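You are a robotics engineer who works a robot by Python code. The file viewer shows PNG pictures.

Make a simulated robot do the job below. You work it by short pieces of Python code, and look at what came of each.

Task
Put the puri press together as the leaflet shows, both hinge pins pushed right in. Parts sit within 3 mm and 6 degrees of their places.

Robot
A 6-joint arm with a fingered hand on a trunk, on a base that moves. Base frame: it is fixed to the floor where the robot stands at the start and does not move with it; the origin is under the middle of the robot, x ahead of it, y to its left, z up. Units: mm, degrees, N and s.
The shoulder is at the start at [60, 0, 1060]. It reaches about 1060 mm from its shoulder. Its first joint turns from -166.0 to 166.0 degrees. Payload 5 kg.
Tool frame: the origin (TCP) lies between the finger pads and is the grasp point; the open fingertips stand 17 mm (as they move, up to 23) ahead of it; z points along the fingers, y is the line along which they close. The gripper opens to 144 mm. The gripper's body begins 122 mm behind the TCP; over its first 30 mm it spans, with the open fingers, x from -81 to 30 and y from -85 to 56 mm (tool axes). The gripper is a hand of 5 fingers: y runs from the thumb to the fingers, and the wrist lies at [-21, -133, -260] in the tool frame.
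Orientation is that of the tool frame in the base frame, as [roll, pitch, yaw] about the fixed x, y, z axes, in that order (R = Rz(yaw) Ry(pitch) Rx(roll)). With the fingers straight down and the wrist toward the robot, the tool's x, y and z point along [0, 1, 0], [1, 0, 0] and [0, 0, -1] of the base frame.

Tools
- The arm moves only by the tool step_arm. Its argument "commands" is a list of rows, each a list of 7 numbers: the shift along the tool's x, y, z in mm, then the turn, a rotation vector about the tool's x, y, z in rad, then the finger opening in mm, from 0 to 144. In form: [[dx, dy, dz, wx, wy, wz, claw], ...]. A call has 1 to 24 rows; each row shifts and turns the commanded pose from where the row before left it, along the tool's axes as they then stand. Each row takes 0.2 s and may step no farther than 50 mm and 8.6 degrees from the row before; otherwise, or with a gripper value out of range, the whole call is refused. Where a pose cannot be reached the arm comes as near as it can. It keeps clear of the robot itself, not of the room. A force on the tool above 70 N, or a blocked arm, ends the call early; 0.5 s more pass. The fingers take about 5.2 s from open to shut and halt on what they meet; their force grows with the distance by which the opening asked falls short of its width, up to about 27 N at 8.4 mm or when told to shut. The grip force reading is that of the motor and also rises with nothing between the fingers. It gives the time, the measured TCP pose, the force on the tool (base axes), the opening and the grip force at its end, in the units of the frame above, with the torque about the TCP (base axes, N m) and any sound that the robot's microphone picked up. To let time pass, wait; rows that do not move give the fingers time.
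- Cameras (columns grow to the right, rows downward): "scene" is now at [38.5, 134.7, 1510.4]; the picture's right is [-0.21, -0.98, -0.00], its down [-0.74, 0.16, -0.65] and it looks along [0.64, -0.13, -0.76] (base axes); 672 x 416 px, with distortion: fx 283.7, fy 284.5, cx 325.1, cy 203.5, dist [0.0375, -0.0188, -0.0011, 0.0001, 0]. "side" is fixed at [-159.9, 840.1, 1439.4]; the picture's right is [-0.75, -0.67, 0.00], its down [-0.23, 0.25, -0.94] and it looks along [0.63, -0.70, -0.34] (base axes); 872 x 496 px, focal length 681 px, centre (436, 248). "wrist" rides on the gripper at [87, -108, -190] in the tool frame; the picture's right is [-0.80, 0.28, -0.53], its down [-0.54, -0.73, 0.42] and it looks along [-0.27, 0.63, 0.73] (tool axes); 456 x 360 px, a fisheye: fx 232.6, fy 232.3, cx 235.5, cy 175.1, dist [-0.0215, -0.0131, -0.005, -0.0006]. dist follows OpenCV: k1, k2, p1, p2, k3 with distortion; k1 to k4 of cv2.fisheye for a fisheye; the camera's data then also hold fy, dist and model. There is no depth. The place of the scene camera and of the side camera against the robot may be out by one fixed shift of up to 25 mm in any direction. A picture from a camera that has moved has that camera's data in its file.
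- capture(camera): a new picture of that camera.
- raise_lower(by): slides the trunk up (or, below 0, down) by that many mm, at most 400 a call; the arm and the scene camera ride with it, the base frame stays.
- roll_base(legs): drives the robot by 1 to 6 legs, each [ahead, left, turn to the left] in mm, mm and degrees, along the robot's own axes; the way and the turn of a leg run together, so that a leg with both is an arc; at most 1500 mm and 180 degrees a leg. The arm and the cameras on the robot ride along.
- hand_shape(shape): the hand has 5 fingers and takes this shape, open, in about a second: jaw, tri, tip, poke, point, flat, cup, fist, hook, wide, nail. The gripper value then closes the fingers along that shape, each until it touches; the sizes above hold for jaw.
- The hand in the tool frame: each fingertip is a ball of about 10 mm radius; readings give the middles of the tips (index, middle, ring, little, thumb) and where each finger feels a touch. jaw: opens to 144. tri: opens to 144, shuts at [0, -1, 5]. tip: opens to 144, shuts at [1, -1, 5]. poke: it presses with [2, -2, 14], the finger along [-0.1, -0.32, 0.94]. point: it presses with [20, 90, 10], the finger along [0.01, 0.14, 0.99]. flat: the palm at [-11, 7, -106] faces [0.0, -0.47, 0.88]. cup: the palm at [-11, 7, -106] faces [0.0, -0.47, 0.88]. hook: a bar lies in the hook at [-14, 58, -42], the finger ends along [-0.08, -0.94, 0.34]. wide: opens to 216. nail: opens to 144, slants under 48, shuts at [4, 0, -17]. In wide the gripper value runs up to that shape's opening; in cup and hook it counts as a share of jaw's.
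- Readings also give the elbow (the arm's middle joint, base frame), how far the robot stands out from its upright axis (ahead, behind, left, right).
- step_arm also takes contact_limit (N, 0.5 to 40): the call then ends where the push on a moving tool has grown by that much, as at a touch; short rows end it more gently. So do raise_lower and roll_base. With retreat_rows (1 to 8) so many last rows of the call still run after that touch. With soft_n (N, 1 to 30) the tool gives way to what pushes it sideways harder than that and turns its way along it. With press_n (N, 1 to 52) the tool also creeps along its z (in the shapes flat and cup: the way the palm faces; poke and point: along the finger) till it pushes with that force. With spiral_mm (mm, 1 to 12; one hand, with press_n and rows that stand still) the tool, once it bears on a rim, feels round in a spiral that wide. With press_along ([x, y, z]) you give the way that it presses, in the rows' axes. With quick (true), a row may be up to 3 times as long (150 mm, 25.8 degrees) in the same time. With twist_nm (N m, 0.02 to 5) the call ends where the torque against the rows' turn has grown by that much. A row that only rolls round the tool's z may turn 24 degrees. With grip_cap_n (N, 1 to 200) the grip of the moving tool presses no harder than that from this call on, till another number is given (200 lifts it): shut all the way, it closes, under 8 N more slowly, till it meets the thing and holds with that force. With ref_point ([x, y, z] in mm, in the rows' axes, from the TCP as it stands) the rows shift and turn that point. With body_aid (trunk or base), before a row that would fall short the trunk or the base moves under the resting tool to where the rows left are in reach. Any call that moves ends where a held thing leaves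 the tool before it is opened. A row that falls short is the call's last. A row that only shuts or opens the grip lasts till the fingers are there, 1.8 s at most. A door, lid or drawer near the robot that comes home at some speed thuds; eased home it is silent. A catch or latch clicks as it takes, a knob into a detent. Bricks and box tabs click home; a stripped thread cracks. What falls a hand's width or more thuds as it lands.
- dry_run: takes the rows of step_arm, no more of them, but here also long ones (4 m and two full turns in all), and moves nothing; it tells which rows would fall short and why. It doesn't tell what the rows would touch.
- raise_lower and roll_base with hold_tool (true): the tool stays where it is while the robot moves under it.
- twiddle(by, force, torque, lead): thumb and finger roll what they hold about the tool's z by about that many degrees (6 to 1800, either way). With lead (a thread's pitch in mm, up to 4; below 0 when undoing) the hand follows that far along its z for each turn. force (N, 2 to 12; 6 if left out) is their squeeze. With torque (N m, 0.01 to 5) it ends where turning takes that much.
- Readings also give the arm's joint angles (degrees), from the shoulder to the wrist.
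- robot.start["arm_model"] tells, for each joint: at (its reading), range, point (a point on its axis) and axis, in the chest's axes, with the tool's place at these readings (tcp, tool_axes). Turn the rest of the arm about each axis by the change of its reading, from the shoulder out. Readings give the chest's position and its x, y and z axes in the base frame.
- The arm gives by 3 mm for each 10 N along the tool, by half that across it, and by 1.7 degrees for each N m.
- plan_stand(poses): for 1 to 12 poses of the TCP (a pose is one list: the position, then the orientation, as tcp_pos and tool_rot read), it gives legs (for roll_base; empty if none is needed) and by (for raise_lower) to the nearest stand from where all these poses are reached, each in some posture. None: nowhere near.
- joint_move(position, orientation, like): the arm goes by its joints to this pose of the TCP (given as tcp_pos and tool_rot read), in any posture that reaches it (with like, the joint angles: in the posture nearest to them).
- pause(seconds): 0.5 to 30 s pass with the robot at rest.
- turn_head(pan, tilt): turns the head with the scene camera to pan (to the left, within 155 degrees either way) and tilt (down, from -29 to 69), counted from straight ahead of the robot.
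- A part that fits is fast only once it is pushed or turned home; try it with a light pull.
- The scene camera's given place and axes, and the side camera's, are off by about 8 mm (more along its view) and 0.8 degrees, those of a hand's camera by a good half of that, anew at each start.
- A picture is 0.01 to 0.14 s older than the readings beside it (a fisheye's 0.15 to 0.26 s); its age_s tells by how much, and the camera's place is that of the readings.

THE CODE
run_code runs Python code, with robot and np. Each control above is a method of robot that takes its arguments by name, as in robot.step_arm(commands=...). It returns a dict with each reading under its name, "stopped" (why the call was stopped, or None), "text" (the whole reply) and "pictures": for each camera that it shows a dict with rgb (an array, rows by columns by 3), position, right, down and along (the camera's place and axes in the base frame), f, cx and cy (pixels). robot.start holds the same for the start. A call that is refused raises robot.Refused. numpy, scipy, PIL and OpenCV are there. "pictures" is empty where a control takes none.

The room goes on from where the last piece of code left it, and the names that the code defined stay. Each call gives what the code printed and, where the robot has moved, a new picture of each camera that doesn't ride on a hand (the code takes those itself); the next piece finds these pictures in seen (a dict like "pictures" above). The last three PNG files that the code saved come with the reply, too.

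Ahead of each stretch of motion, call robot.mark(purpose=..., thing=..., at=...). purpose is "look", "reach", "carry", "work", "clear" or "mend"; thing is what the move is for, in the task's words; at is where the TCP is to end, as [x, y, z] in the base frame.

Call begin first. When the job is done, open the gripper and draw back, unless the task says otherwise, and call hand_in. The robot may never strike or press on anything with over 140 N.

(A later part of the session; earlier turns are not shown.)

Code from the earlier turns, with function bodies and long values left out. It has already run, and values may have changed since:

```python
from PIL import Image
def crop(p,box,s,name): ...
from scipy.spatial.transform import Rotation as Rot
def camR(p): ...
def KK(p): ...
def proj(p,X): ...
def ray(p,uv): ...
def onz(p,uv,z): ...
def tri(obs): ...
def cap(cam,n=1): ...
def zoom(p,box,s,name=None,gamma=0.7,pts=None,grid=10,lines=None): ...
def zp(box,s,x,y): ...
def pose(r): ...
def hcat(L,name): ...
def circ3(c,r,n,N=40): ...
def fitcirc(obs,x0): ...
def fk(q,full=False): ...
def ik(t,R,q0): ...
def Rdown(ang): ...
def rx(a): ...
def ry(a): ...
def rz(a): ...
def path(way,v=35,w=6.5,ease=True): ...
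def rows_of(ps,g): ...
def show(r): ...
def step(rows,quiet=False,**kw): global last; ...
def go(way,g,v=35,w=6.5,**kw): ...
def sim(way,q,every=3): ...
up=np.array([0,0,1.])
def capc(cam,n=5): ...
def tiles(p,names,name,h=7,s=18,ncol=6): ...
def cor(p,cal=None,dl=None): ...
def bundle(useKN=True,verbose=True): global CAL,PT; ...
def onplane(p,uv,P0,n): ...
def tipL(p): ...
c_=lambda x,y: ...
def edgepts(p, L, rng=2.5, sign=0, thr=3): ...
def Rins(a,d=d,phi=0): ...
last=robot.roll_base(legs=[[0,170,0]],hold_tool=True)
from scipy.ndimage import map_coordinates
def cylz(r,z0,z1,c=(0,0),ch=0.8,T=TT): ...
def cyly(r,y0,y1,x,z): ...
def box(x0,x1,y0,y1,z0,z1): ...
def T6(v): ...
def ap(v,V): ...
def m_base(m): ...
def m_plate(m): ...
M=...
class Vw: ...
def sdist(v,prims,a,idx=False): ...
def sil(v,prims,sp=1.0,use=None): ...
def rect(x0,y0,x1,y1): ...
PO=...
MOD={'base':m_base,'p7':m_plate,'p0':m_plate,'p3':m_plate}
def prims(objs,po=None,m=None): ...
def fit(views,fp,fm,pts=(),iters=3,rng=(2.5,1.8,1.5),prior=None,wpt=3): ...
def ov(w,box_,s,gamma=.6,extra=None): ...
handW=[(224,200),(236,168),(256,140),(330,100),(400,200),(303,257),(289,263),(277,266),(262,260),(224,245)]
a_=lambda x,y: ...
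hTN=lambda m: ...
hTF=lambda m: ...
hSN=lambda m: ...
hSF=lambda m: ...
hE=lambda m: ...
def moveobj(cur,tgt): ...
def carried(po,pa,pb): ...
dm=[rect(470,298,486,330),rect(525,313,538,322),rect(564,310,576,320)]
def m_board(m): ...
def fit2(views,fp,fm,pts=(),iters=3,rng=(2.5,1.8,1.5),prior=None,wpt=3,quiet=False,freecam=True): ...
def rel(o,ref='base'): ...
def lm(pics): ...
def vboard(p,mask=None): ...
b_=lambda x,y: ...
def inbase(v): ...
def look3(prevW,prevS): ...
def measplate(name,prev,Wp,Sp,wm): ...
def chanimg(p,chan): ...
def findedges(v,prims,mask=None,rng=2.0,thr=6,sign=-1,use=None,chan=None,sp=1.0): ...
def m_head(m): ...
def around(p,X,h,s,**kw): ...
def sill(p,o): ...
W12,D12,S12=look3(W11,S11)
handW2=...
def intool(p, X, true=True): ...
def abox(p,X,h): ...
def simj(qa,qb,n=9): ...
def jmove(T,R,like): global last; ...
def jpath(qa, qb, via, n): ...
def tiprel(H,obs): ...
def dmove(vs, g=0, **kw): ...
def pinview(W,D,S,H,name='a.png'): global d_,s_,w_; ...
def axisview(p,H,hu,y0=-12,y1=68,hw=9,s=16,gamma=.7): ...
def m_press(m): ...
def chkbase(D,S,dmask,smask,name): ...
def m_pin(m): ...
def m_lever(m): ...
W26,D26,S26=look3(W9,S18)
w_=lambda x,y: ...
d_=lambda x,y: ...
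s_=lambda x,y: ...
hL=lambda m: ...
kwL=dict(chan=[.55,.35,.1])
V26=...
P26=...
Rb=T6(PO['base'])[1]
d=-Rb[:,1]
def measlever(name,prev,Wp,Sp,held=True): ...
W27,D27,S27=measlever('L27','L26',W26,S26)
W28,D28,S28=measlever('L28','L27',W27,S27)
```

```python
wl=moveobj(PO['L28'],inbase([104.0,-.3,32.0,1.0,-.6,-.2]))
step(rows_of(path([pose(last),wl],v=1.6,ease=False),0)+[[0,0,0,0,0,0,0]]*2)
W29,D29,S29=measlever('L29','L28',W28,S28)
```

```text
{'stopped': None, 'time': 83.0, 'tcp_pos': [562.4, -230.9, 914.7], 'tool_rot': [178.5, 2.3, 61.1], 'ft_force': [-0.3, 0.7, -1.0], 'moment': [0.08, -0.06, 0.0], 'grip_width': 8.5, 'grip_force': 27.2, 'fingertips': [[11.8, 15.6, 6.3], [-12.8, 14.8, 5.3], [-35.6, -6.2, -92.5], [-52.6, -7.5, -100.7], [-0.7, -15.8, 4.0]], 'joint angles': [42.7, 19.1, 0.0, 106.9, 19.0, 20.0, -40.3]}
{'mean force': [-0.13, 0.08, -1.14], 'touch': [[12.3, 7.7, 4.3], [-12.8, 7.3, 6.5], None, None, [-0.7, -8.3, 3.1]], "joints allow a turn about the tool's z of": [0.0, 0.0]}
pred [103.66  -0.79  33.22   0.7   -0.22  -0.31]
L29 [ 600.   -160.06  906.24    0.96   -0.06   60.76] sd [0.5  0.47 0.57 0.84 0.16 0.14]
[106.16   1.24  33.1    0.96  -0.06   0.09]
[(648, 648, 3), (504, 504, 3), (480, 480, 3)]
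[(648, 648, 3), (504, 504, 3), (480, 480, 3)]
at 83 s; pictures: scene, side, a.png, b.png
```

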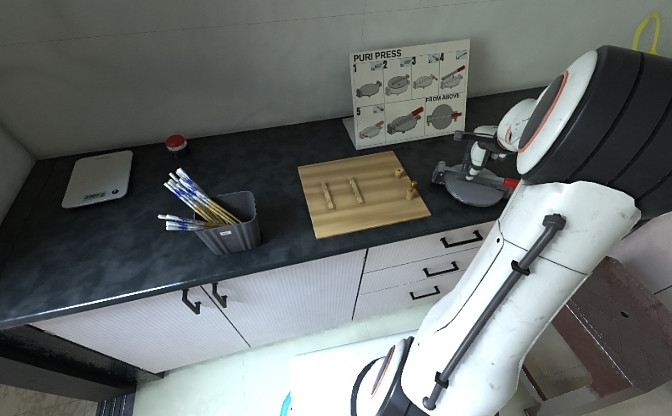

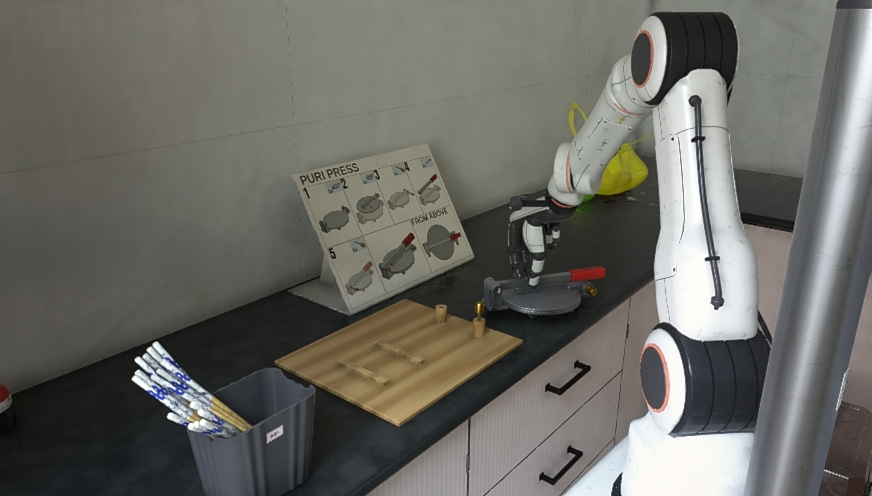

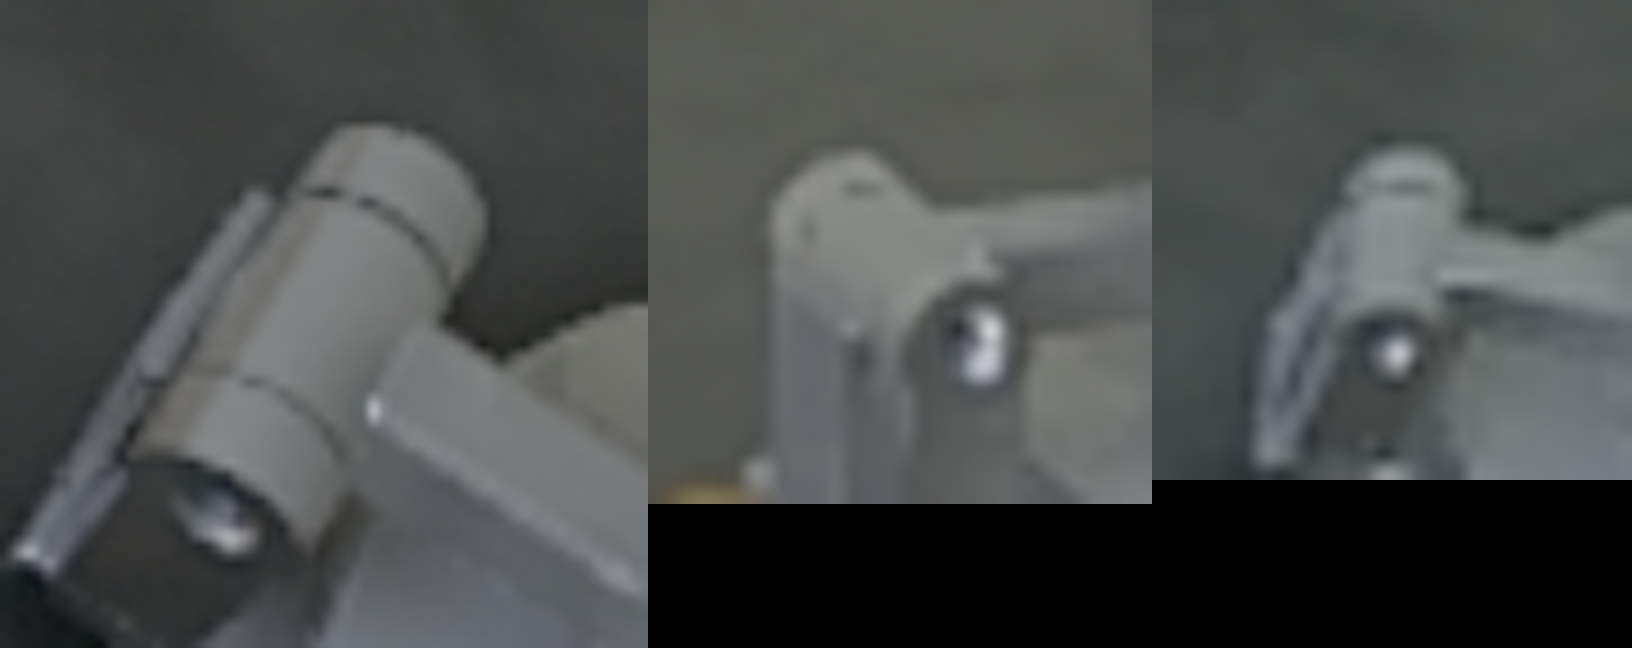

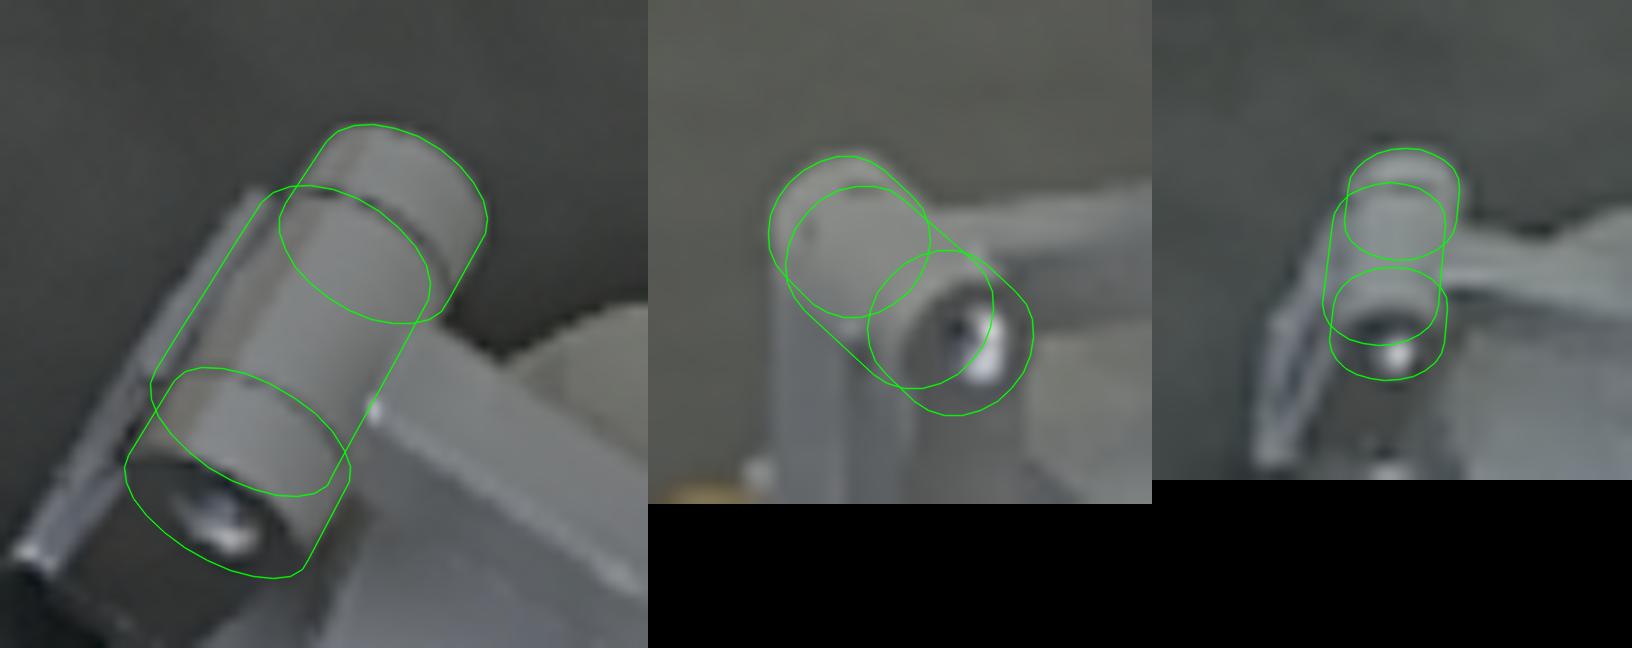

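```python
def barrel(p,x,h,s=14):
    q=cor(p); ys=np.linspace(-30,30,60*s); xs=np.linspace(-18,18,36*s); XX,YY=np.meshgrid(xs,ys)
    ZZ=np.sqrt(np.clip(10.5**2-XX**2,0,None))
    uv=proj(q,ap(PO['base'],np.c_[x-XX.ravel(),YY.ravel(),h+ZZ.ravel()]))
    im=np.stack([map_coordinates(p['rgbf'][...,k],[uv[:,1],uv[:,0]],order=3).reshape(XX.shape) for k in range(3)],-1)
    g=im.mean(2); pr=lambda a,b:g[(ys>a)&(ys<b)].mean(0)
    lug=(pr(-21,-16)+pr(16,21))/2; eye=pr(-9,9); k=np.abs(xs+1.5)<7
    sh=np.arange(-40,41); e=[np.std((np.roll(eye,i)-lug)[k]) for i in sh]; print('eye offset in X',sh[np.argmin(e)]/s)
    lo,hi=np.percentile(im,[1,99]); return (np.clip((im-lo)/(hi-lo),0,1)*255).astype(np.uint8)
hcat([barrel(W28,M['Lt'],M['ht']),barrel(W29,M['Lt'],M['ht'])],'a.png')
```

```text
eye offset in X -0.9285714285714286
eye offset in X -0.14285714285714285
[(840, 504, 3), (840, 504, 3)]
at 83 s; pictures: a.png
```

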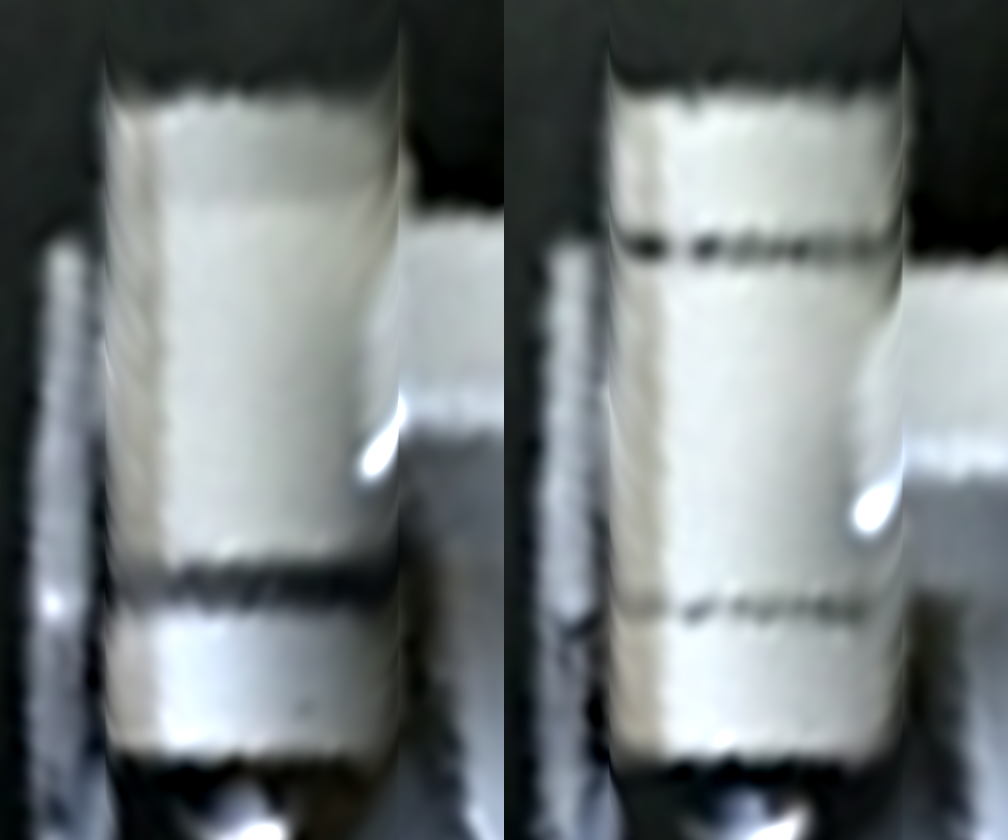

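```python
dmove([(0,0,-1.2)],quiet=True); print(last['ft_force'],last['moment'])
robot.mark(purpose='clear',thing='lever',at=[561,-222,950])
step([[0,0,0,0,0,0,30]])
t,R=pose(last)
go([(t+[0,0,22],R),(t+[-1,8,38],R)],30,v=20)
W30,D30,S30=measlever('L30','L29',W29,S29,held=False)
hcat([barrel(W30,M['Lt'],M['ht']),zoom(W30,(120,130,350,340),4,grid=0)],'c.png')
```

```text
[-0.4, 0.2, 2.8] [0.07, -0.11, 0.04]
{'stopped': None, 'time': 86.0, 'tcp_pos': [562.2, -231.2, 914.5], 'tool_rot': [178.5, 2.4, 61.3], 'ft_force': [-0.7, 1.0, 0.4], 'moment': [-0.04, 0.01, 0.01], 'grip_width': 29.6, 'grip_force': 0.1, 'fingertips': [[12.1, 25.2, 6.1], [-11.6, 25.6, 6.2], [-36.4, -10.6, -80.3], [-50.7, -11.6, -89.7], [-1.3, -26.7, 3.1]], 'joint angles': [42.7, 19.2, 0.0, 106.9, 18.6, 19.9, -40.0]}
{'mean force': [0.25, 0.17, 0.23], "joints allow a turn about the tool's z of": [0.0, 0.0]}
{'stopped': None, 'time': 87.2, 'tcp_pos': [561.8, -222.1, 950.6], 'tool_rot': [178.3, 2.4, 61.1], 'ft_force': [-0.4, -0.3, 0.3], 'moment': [-0.01, 0.0, -0.01], 'grip_width': 29.6, 'grip_force': 0.0, 'fingertips': [[12.1, 25.2, 6.1], [-11.6, 25.6, 6.2], [-35.4, -10.1, -78.9], [-53.0, -11.8, -87.7], [-1.3, -26.7, 3.1]], 'joint angles': [42.0, 15.5, 0.0, 106.2, 11.9, 24.3, -34.9]}
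{"joints allow a turn about the tool's z of": [0.0, 0.0]}
pred [106.16   1.24  33.1    0.96  -0.06   0.09]
L30 [ 600.2  -159.63  906.14    0.81    0.06   60.54] sd [0.49 0.47 0.56 0.82 0.16 0.14]
[106.63   1.28  33.     0.81   0.06  -0.14]
[(648, 648, 3), (504, 504, 3), (480, 480, 3)]
[(648, 648, 3), (504, 504, 3), (480, 480, 3)]
eye offset in X -0.5
[(840, 504, 3), (840, 920, 3)]
at 87 s; pictures: scene, side, a.png, b.png, c.png
```

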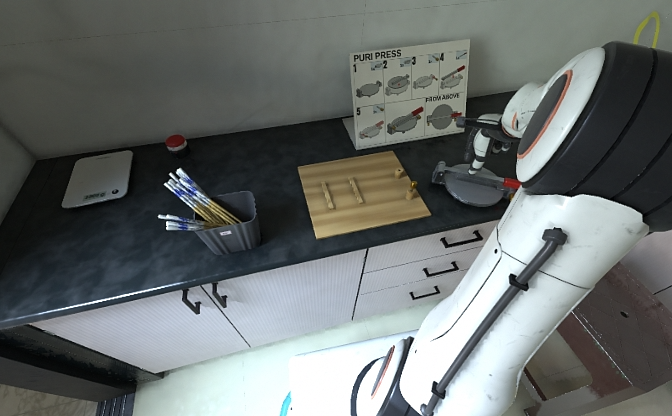

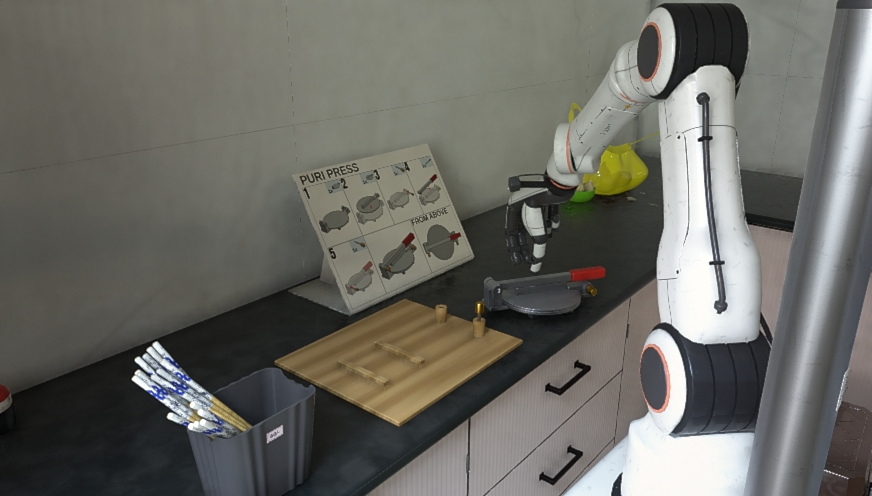

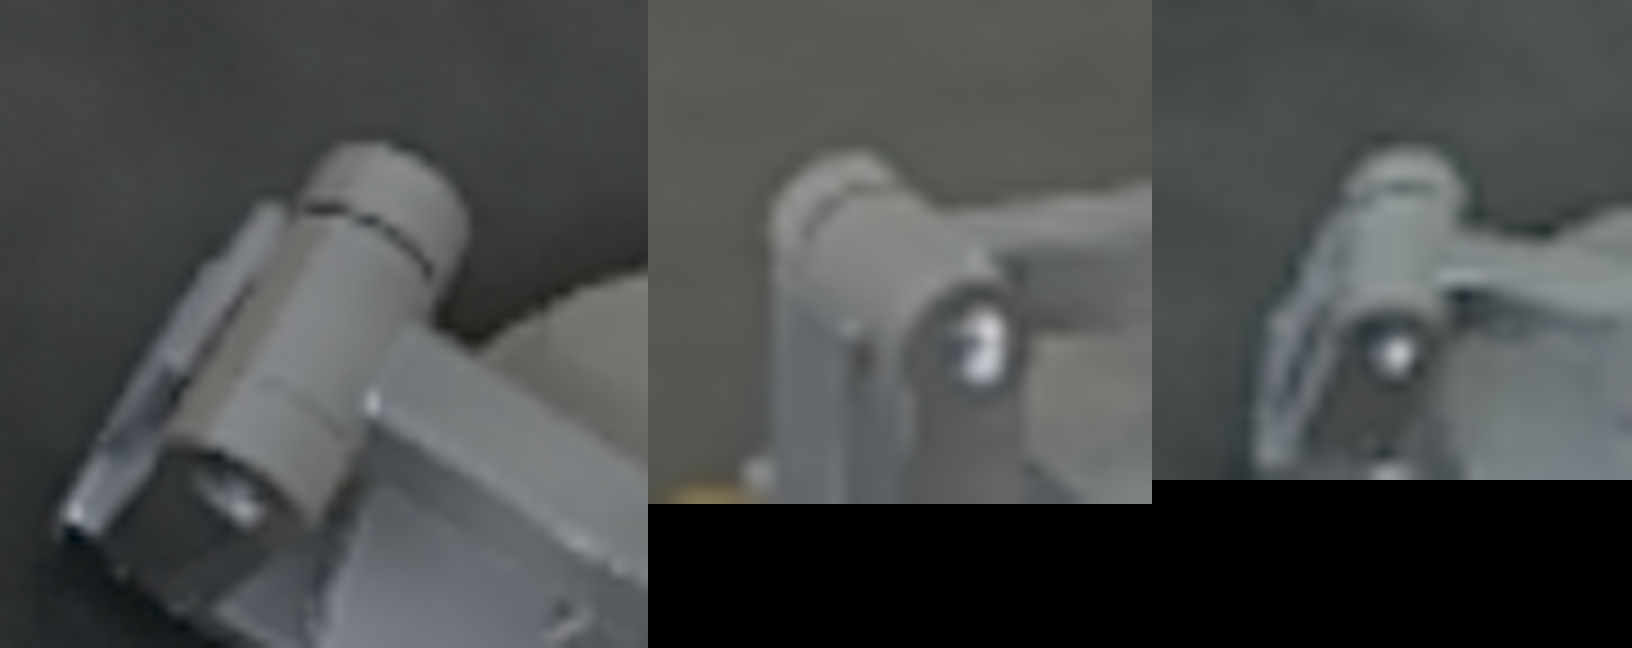

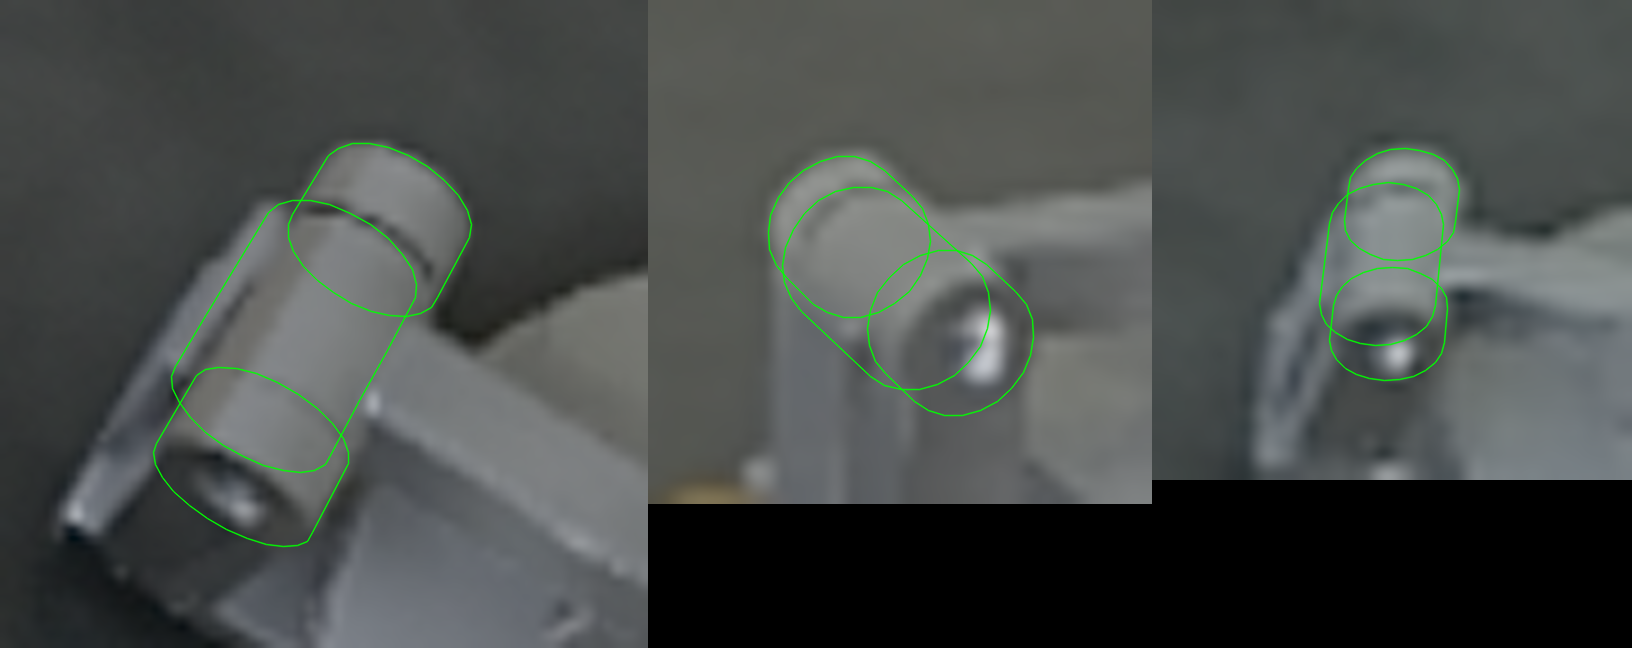

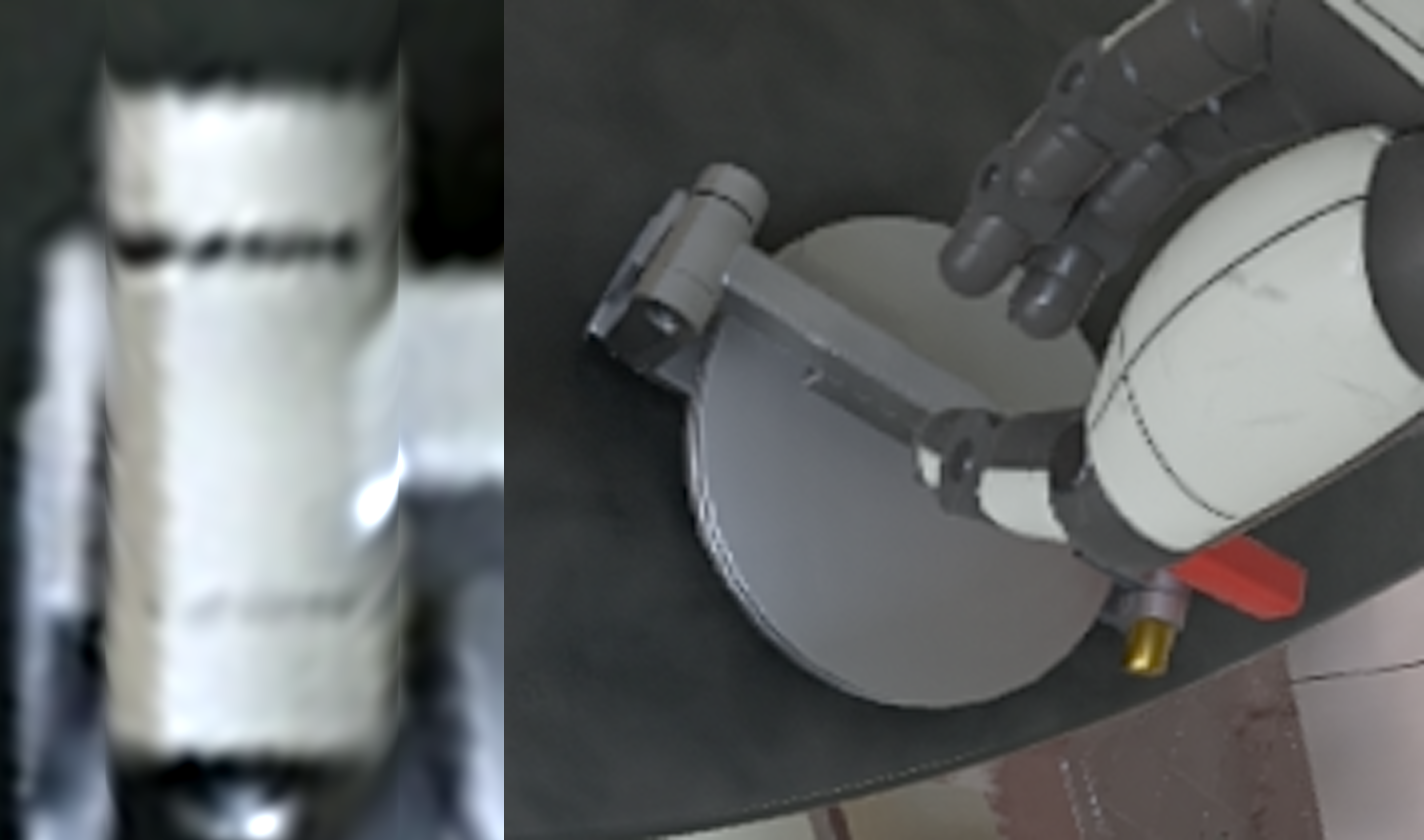

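```python
HT=ap(PO['base'],hTN(M)); HS=ap(PO['base'],hSN(M)); print(HT,d)
phi=8; Ri2=Rins(12,d)@ry(phi); apin=Ri2.T@d; print('pin axis in tool',apin,'tool z',Ri2[:,2])
Rk2=Rdown(-30)@ry(phi); print(Rk2.T@-up)
HC=np.array([546.3,-51.1,914.2]); hc_tool=np.array([.4,-.6,4.8])+apin*3.6
Tk2=HC-Rk2@hc_tool; print(Tk2)
qk,e=ik(Tk2,Rk2,[22,0,0,120,-20,20,14]); qk2,e2=ik(Tk2+[0,0,70],Rk2,qk); print(qk,qk2)
for k in(95,80,65,40,14): print(k,ik(HT-d*k-Ri2@[0,0,5]+[0,0,0 if k<70 else 12],Ri2,[50,25,0,140,-30,-90,-60]))
Tp2=HT-d*80-Ri2@[0,0,5]+[0,0,18]; qb2,e=ik(Tp2,Ri2,[50,25,0,140,-30,-90,-60])
KEY2=np.array([np.array([0,0,5])+apin*60,[87,-108,-190],[28,46,-76],[24,42,-30],[30,-60,-90]])
Qs=jpath(qk2,qb2,[(535,-118,985)],22)
for q in Qs[::2]:
    T,RR=fk(q); print(q.round(),T.round(),*[(T+RR@k).round() for k in KEY2])
```

```text
[ 579.7  -151.09  905.83] [ 0.87 -0.49 -0.  ]
pin axis in tool [-0.14  0.    0.99] tool z [ 0.85 -0.51 -0.14]
[-0.14  0.    0.99]
[546.29 -52.32 922.5 ]
[ 31.13   3.45   0.   126.59  25.04  16.88 -28.8 ] [ 31.14  -2.54   0.   122.09  10.33  28.12 -19.21]
95 (array([ 58.8 ,  17.52,   0.  , 146.48, -45.51, -83.29, -55.56]), np.float64(2.24793260638469e-12))
80 (array([ 57.43,  18.61,   0.  , 144.34, -44.85, -82.35, -55.02]), np.float64(1.3135943365824828e-12))
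65 (array([ 56.17,  22.07,   0.  , 141.76, -43.28, -82.36, -56.04]), np.float64(2.450993647684528e-13))
40 (array([ 54.28,  23.84,   0.  , 138.05, -42.68, -80.73, -54.97]), np.float64(4.071564559504327e-13))
14 (array([ 52.57,  25.76,   0.  , 134.06, -42.36, -79.01, -53.82]), np.float64(1.0743744221382014e-12))
[ 31.  -3.   0. 122.  10.  28. -19.] [546. -52. 992.] [547. -52. 928.] [ 483.   53. 1193.] [ 595.  -60. 1072.] [ 592.  -56. 1026.] [ 503.   -7. 1086.]
[ 30.  -4.   0. 124.   8.  23. -21.] [546. -62. 992.] [547. -70. 928.] [ 472.   63. 1177.] [ 594.  -56. 1072.] [ 592.  -59. 1026.] [ 498.   -9. 1079.]
[ 29.  -5.   0. 128.   2.  12. -24.] [545. -82. 992.] [ 548. -105.  931.] [ 448.   72. 1141.] [ 589.  -49. 1067.] [ 589.  -63. 1022.] [ 487.  -17. 1063.]
[ 28.  -6.   0. 133.  -4.   1. -28.] [542. -98. 990.] [ 551. -133.  937.] [ 421.   69. 1103.] [ 580.  -43. 1055.] [ 582.  -66. 1015.] [ 475.  -28. 1047.]
[ 29.  -7.   0. 137.  -9. -10. -31.] [ 540. -110.  989.] [ 554. -155.  943.] [ 393.   56. 1066.] [ 568.  -37. 1039.] [ 574.  -68. 1005.] [ 462.  -41. 1031.]
[ 31.  -7.   0. 141. -15. -21. -35.] [ 537. -117.  986.] [ 557. -167.  950.] [ 366.   38. 1033.] [ 553.  -32. 1021.] [564. -68. 993.] [ 449.  -54. 1016.]
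[ 34.  -6.   0. 145. -20. -32. -38.] [ 533. -118.  983.] [ 562. -170.  956.] [ 341.   15. 1005.] [ 537.  -27. 1002.] [553. -65. 981.] [ 437.  -64. 1003.]
[ 38.  -3.   0. 147. -26. -43. -42.] [ 529. -118.  975.] [ 564. -168.  956.] [319. -11. 980.] [519. -25. 981.] [541. -63. 965.] [425. -76. 988.]
[ 43.   1.   0. 148. -31. -54. -45.] [ 523. -117.  964.] [ 566. -164.  951.] [301. -40. 956.] [501. -27. 958.] [528. -63. 947.] [415. -89. 972.]
[ 49.   6.   0. 148. -37. -65. -49.] [ 517. -115.  950.] [ 565. -157.  941.] [286. -70. 931.] [483. -30. 934.] [515. -63. 927.] [ 405. -101.  953.]
[ 55.  13.   0. 146. -43. -76. -52.] [ 509. -112.  933.] [ 564. -147.  930.] [ 276. -100.  904.] [465. -33. 910.] [501. -62. 907.] [ 397. -112.  932.]
[ 57.  17.   0. 145. -45. -82. -54.] [ 506. -109.  925.] [ 562. -141.  924.] [ 273. -114.  889.] [457. -34. 898.] [495. -61. 897.] [ 394. -118.  920.]
at 87 s; pictures: none, as the robot has not moved
```

```python
robot.mark(purpose='reach',thing='second hinge pin',at=[546,-52,923])
go([((550,-90,962),Rk2),(Tk2+[0,0,28],Rk2)],30,v=30)
W31,D31,S31=look3(W12,S30)
fit2([vboard(W31,[handW2,rect(200,205,250,245)]),dict(p=W31,o=['base','L30'],mask=[handW2],kw=kwL)],{},[])
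hcat([zoom(W31,(180,180,280,270),8,lines=tipL(W31)),zoom(D31,(435,250,525,340),8,lines=tipL(D31))],'b.png')
zoom(W31,(0,0,456,360),3,'a.png',grid=0)
print(intool(W31,HC),(HC-pose(last)[0])@pose(last)[1])
```

```text
{'stopped': None, 'time': 89.9, 'tcp_pos': [545.1, -52.9, 950.2], 'tool_rot': [-179.7, -8.2, 60.2], 'ft_force': [0.7, 0.5, -0.2], 'moment': [0.02, 0.05, -0.01], 'grip_width': 29.7, 'grip_force': 0.0, 'fingertips': [[12.1, 25.2, 6.1], [-11.6, 25.6, 6.2], [-35.4, -10.1, -78.9], [-53.0, -11.8, -87.7], [-1.3, -26.7, 3.1]], 'joint angles': [31.7, 0.8, 0.0, 124.6, 18.4, 22.4, -25.2]}
{"joints allow a turn about the tool's z of": [0.0, 0.0]}
[('wrist', 'board', 246, 0.12), ('wrist', 'L30', 77, 0.26)]
[]
wrist [-0.97 -0.64  0.47 -0.12 -0.    0.12]
[(720, 800, 3), (720, 720, 3)]
[-3.85  0.37 35.14] [-3.    0.33 35.94]
at 90 s; pictures: scene, side, b.png, a.png
```

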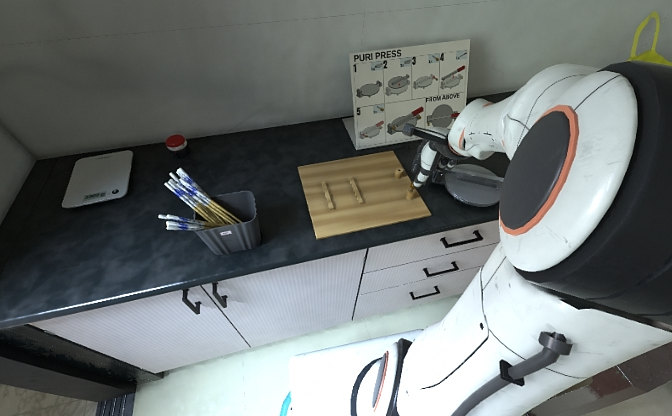

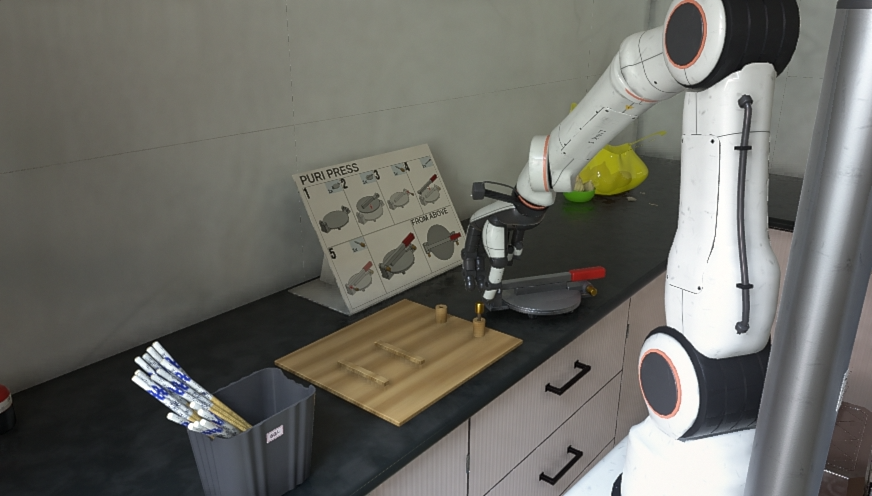

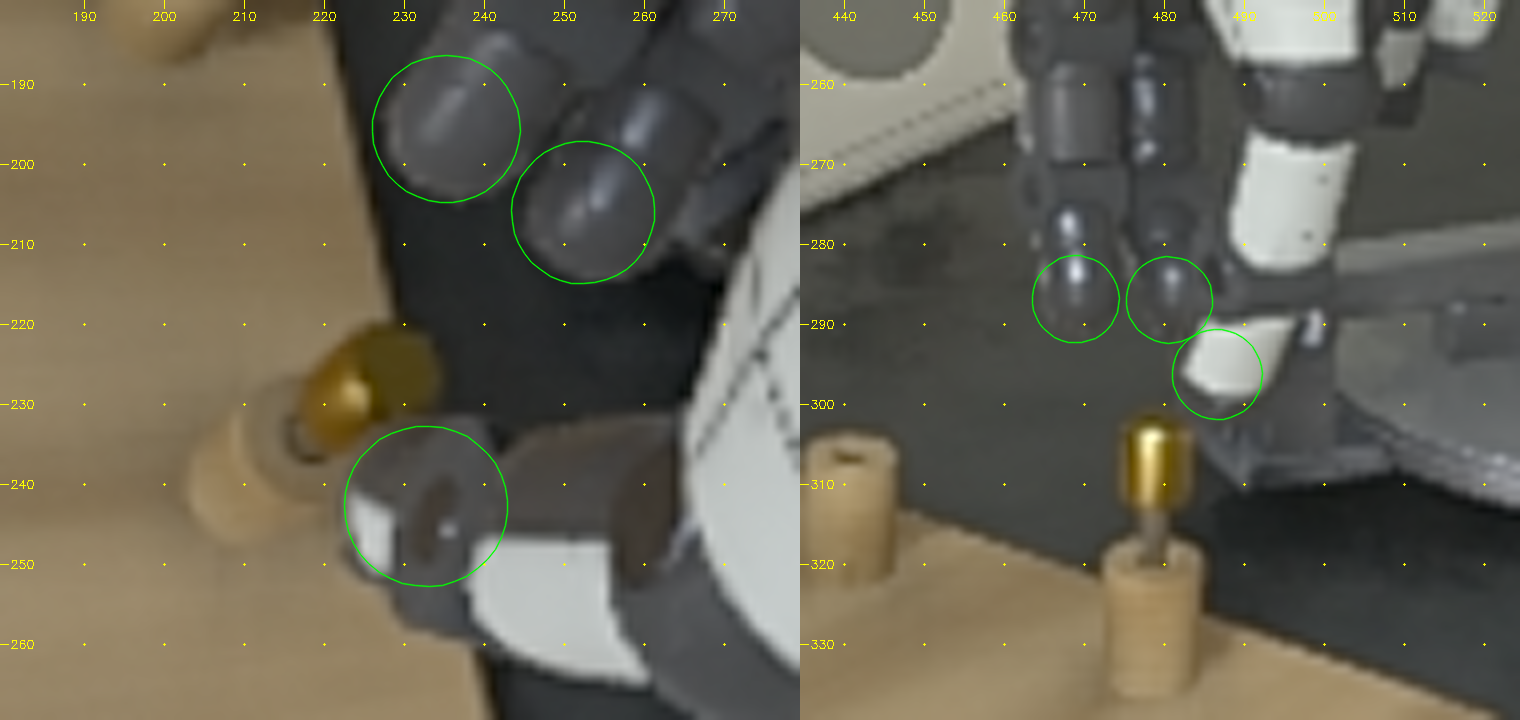

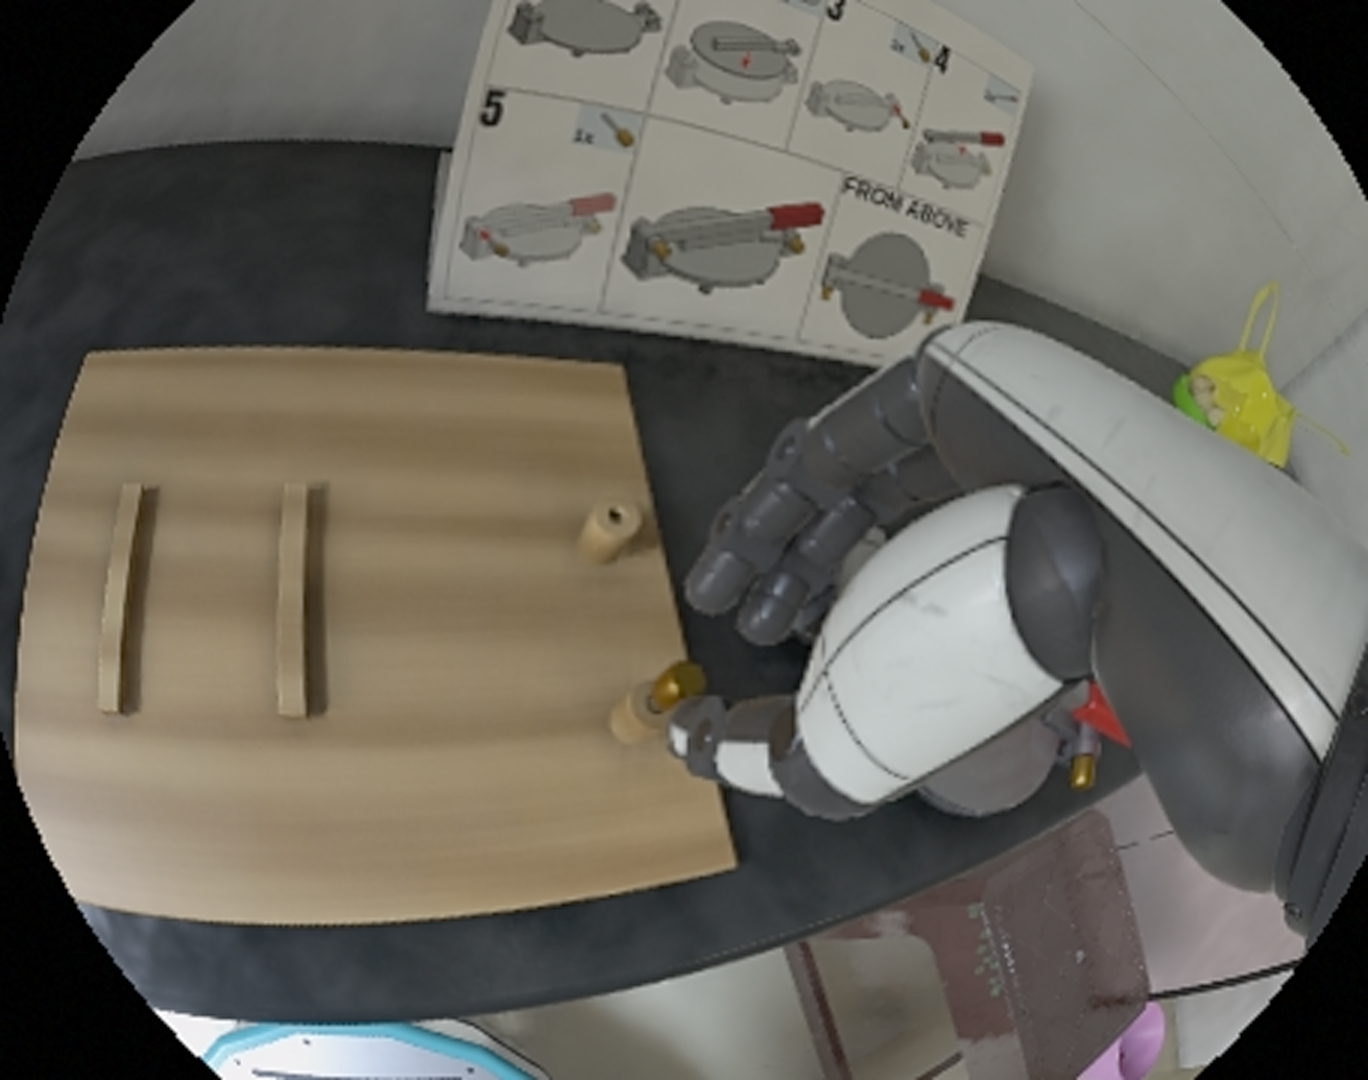

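```python
v=np.array([-3.5,.9,27.6])
step([list(v*f)+[0,0,0,g] for f,g in((.22,30),(.42,30),(.26,26),(.1,22))],quiet=True)
step([[0,0,0,0,0,0,0]]*2,grip_cap_n=12)
tc=last.get('touch')
if tc and tc[0] and tc[1] and tc[4]:
    robot.mark(purpose='carry',thing='second hinge pin',at=[float(x) for x in (HT-d*70).round()])
    t,R=pose(last); go([(t+[0,0,40],R),(t+[2,-6,72],R)],0,v=18)
W32,D32,S32=look3(W31,S30)
t,R=pose(last); c=t+R@[-4,0,30]
hcat([around(W32,c,35,8),around(D32,c,28,10),around(S32,c,20,14)],'b.png')
bw,bd,bs=abox(W32,c,35),abox(D32,c,28),abox(S32,c,20)
```

```text
{'stopped': None, 'time': 93.2, 'tcp_pos': [545.7, -53.7, 923.4], 'tool_rot': [-179.7, -8.2, 60.2], 'ft_force': [-0.6, -0.5, 0.4], 'moment': [-0.02, -0.03, -0.02], 'grip_width': 1.0, 'grip_force': 8.0, 'fingertips': [[12.8, 12.0, 6.8], [-12.3, 9.2, 5.1], [-35.0, -10.4, -87.4], [-50.0, -10.4, -96.6], [-0.9, -14.7, 3.0]], 'joint angles': [31.7, 3.5, 0.0, 126.1, 25.6, 18.1, -30.3]}
{'mean force': [-0.24, 0.26, 0.3], 'touch': [[8.5, 6.9, 6.3], [-5.1, 6.3, 9.1], None, None, [0.9, -5.8, 5.2]], "joints allow a turn about the tool's z of": [0.0, 0.0]}
{'stopped': None, 'time': 94.9, 'tcp_pos': [547.6, -58.2, 994.9], 'tool_rot': [-179.7, -8.2, 60.2], 'ft_force': [0.8, 0.5, 0.3], 'moment': [0.01, -0.04, 0.01], 'grip_width': 0.7, 'grip_force': 7.8, 'fingertips': [[12.8, 12.0, 6.8], [-12.3, 9.2, 5.1], [-35.4, -6.7, -92.6], [-52.2, -8.4, -100.3], [-0.9, -13.7, 4.4]], 'joint angles': [32.2, -1.8, 0.0, 120.8, 11.5, 29.6, -21.8]}
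{'touch': [[7.6, 7.5, 6.1], [-5.0, 6.1, 7.7], None, None, [1.5, -4.7, 5.8]], "joints allow a turn about the tool's z of": [0.0, 0.0]}
[(560, 560, 3), (560, 560, 3), (560, 560, 3)]
at 95 s; pictures: scene, side, b.png
```

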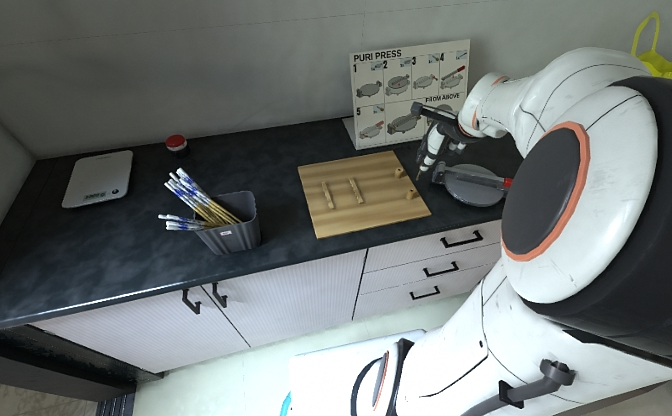

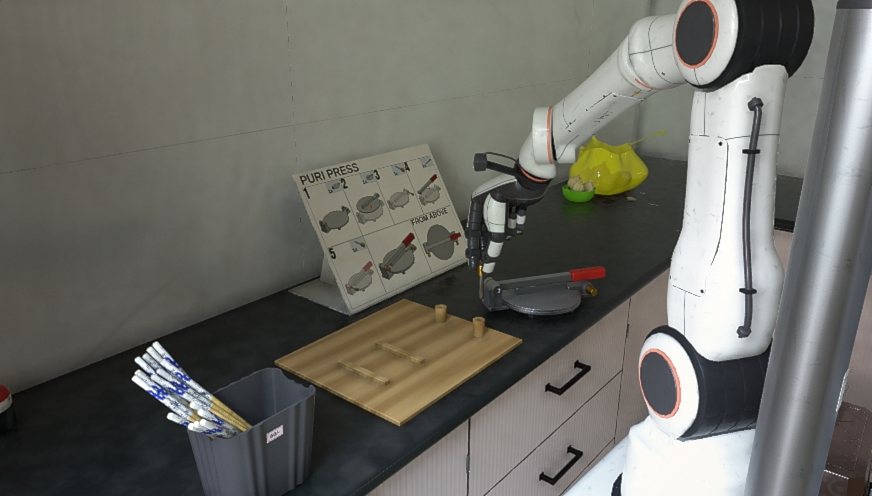

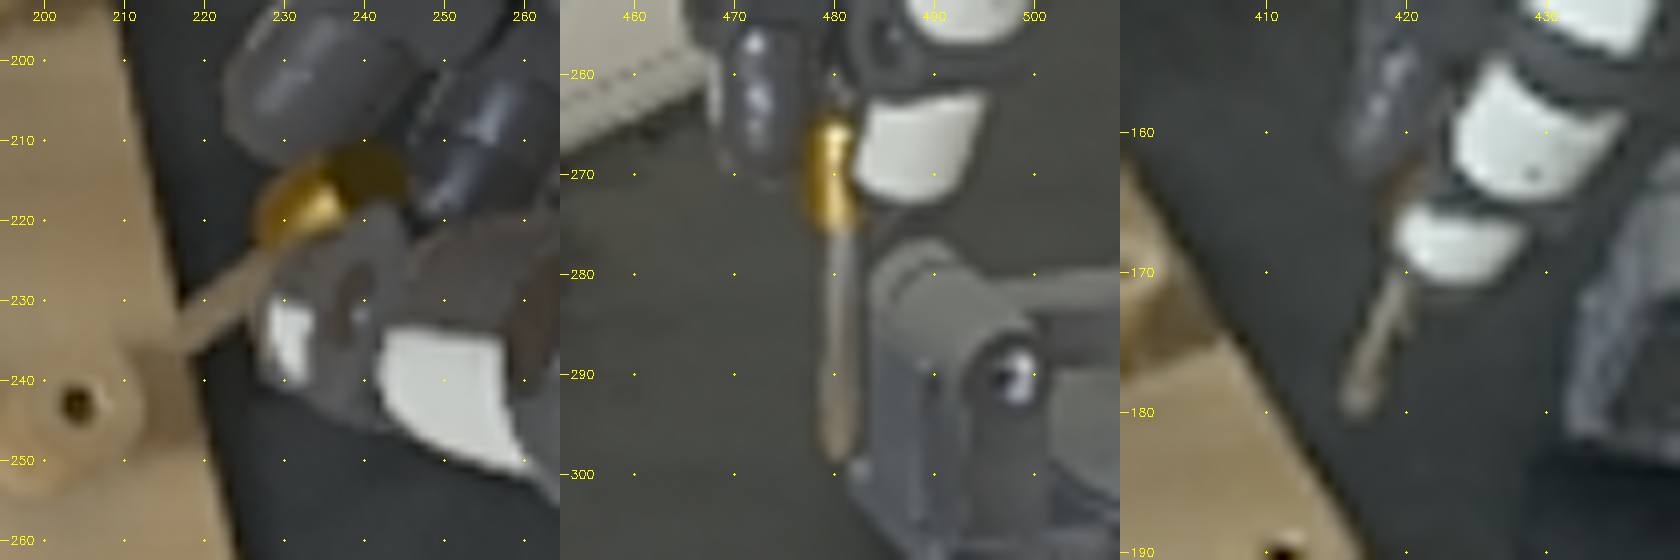

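```python
fit2([vboard(W32,[handW2,rect(200,205,250,245)]),dict(p=W32,o=['base','L30'],mask=[handW2],kw=kwL),vboard(S32)],{},[])
tip,e=tri([(cor(W32),zp(bw,8,183,337)),(cor(D32),zp(bd,10,837-560,455)),(cor(S32),zp(bs,14,1357-1120,405))]); tipT=intool(W32,tip); print(tip,e,tipT)
hd,e=tri([(cor(W32),zp(bw,8,330,200)),(cor(D32),zp(bd,10,835-560,174))]); hdT=intool(W32,hd); print(hd,e,hdT)
a2=(tipT-hdT); print(np.linalg.norm(a2)); a2/=np.linalg.norm(a2); print(a2)
def align(R,a):
    w=np.cross(R@a,d); return Rot.from_rotvec(w/np.linalg.norm(w)*np.arcsin(np.linalg.norm(w))).as_matrix()@R
Ri3=align(Ri2,a2); Tp2=HT-d*16+[0,0,16]-Ri3@tipT; qb2,e=ik(Tp2,Ri3,qb2); print(Tp2,qb2)
Tf=HT+d*45-Ri3@tipT; print('holder top in tool at the end',(np.array([546,-50.5,892])-Tf)@Ri3,'down',Ri3.T@-up)
KEY2[0]=tipT
Qs=jpath(last['joint angles'],qb2,[(552,-142,995)],22)
for q in Qs[::2]:
    T,RR=fk(q); print(q.round(),T.round(),*[(T+RR@k).round() for k in KEY2])
rows=rows_of([fk(q) for q in Qs],0); a=np.array(rows); print(np.linalg.norm(a[:,:3],axis=1).max(),np.degrees(np.linalg.norm(a[:,3:6],axis=1)).max())
print(robot.dry_run(commands=rows+[list(Ri3.T@(Tf-Tp2))+[0,0,0,0]])['text'])
```

```text
[('wrist', 'board', 239, 0.21), ('wrist', 'L30', 118, 0.26), ('scene', 'board', 119, 0.11)]
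[]
wrist [-1.62  0.37  2.87 -0.3  -0.02  0.06]
scene [ 0.03  0.49 -0.09 -0.03  0.01  0.02]
[547.41 -55.59 930.55] [array([0.5, 0.2]), array([0. , 0.1]), array([-0.2, -0.1])] [-6.85 -0.86 60.48]
[550.89 -56.67 984.79] [array([0.2, 0.1]), array([-0.1,  0. ])] [1.66 2.18 6.87]
54.36151792042368
[-0.16 -0.06  0.99]
[ 511.84 -115.17  925.01] [ 58.3   17.9    0.   141.06 -51.34 -80.75 -49.91]
holder top in tool at the end [ 10.64  78.44 -57.65] down [0.96 0.21 0.16]
[ 32.  -2.   0. 121.  12.  30. -22.] [547. -59. 995.] [547. -57. 934.] [ 483.   45. 1196.] [ 596.  -68. 1074.] [ 593.  -64. 1028.] [ 504.  -15. 1089.]
[ 31.  -3.   0. 122.   8.  24. -23.] [548. -73. 995.] [548. -79. 935.] [ 475.   52. 1181.] [ 597.  -67. 1075.] [ 594.  -69. 1028.] [ 501.  -20. 1082.]
[ 30.  -4.   0. 125.   2.  13. -26.] [550. -97. 995.] [ 553. -118.  938.] [ 456.   57. 1145.] [ 596.  -65. 1070.] [ 595.  -79. 1025.] [ 494.  -32. 1067.]
[ 30.  -4.   0. 129.  -4.   2. -29.] [ 551. -118.  995.] [ 557. -151.  944.] [ 433.   52. 1107.] [ 591.  -62. 1059.] [ 592.  -86. 1019.] [ 485.  -47. 1052.]
[ 30.  -4.   0. 133. -10.  -9. -32.] [ 552. -133.  995.] [ 563. -174.  952.] [ 408.   37. 1072.] [ 582.  -60. 1045.] [ 587.  -91. 1011.] [ 475.  -62. 1037.]
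[ 32.  -4.   0. 137. -17. -20. -34.] [ 552. -141.  995.] [ 570. -188.  961.] [ 383.   17. 1040.] [ 570.  -56. 1029.] [ 580.  -92. 1001.] [ 465.  -76. 1024.]
[ 35.  -3.   0. 140. -23. -31. -37.] [ 551. -142.  994.] [ 577. -191.  968.] [ 360.   -7. 1014.] [ 555.  -51. 1012.] [572. -89. 991.] [ 455.  -88. 1013.]
[ 39.  -1.   0. 142. -29. -42. -40.] [ 547. -141.  986.] [ 580. -189.  968.] [337. -35. 989.] [537. -49. 991.] [559. -87. 975.] [ 444. -100.  998.]
[ 44.   3.   0. 143. -36. -53. -43.] [ 540. -139.  973.] [ 579. -183.  960.] [317. -65. 965.] [516. -49. 966.] [544. -85. 956.] [ 431. -111.  981.]
[ 50.   8.   0. 144. -42. -64. -46.] [ 530. -133.  956.] [ 576. -172.  947.] [298. -93. 939.] [494. -48. 940.] [526. -81. 933.] [ 418. -121.  960.]
[ 56.  14.   0. 142. -48. -75. -49.] [ 518. -122.  935.] [ 569. -155.  930.] [ 284. -120.  911.] [470. -45. 914.] [507. -73. 910.] [ 406. -128.  936.]
[ 58.  18.   0. 141. -51. -81. -50.] [ 512. -115.  925.] [ 566. -143.  922.] [ 279. -131.  895.] [459. -43. 901.] [498. -67. 898.] [ 401. -129.  923.]
13.220217736320958 8.562841950868137
every row is in reach
fingertips at the last pose, as now bent (base frame): [[574.0, -139.0, 893.0], [577.0, -138.0, 918.0], [490.0, -104.0, 961.0], [488.0, -99.0, 977.0], [564.0, -159.0, 912.0]]
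at 95 s; pictures: scene, side
```

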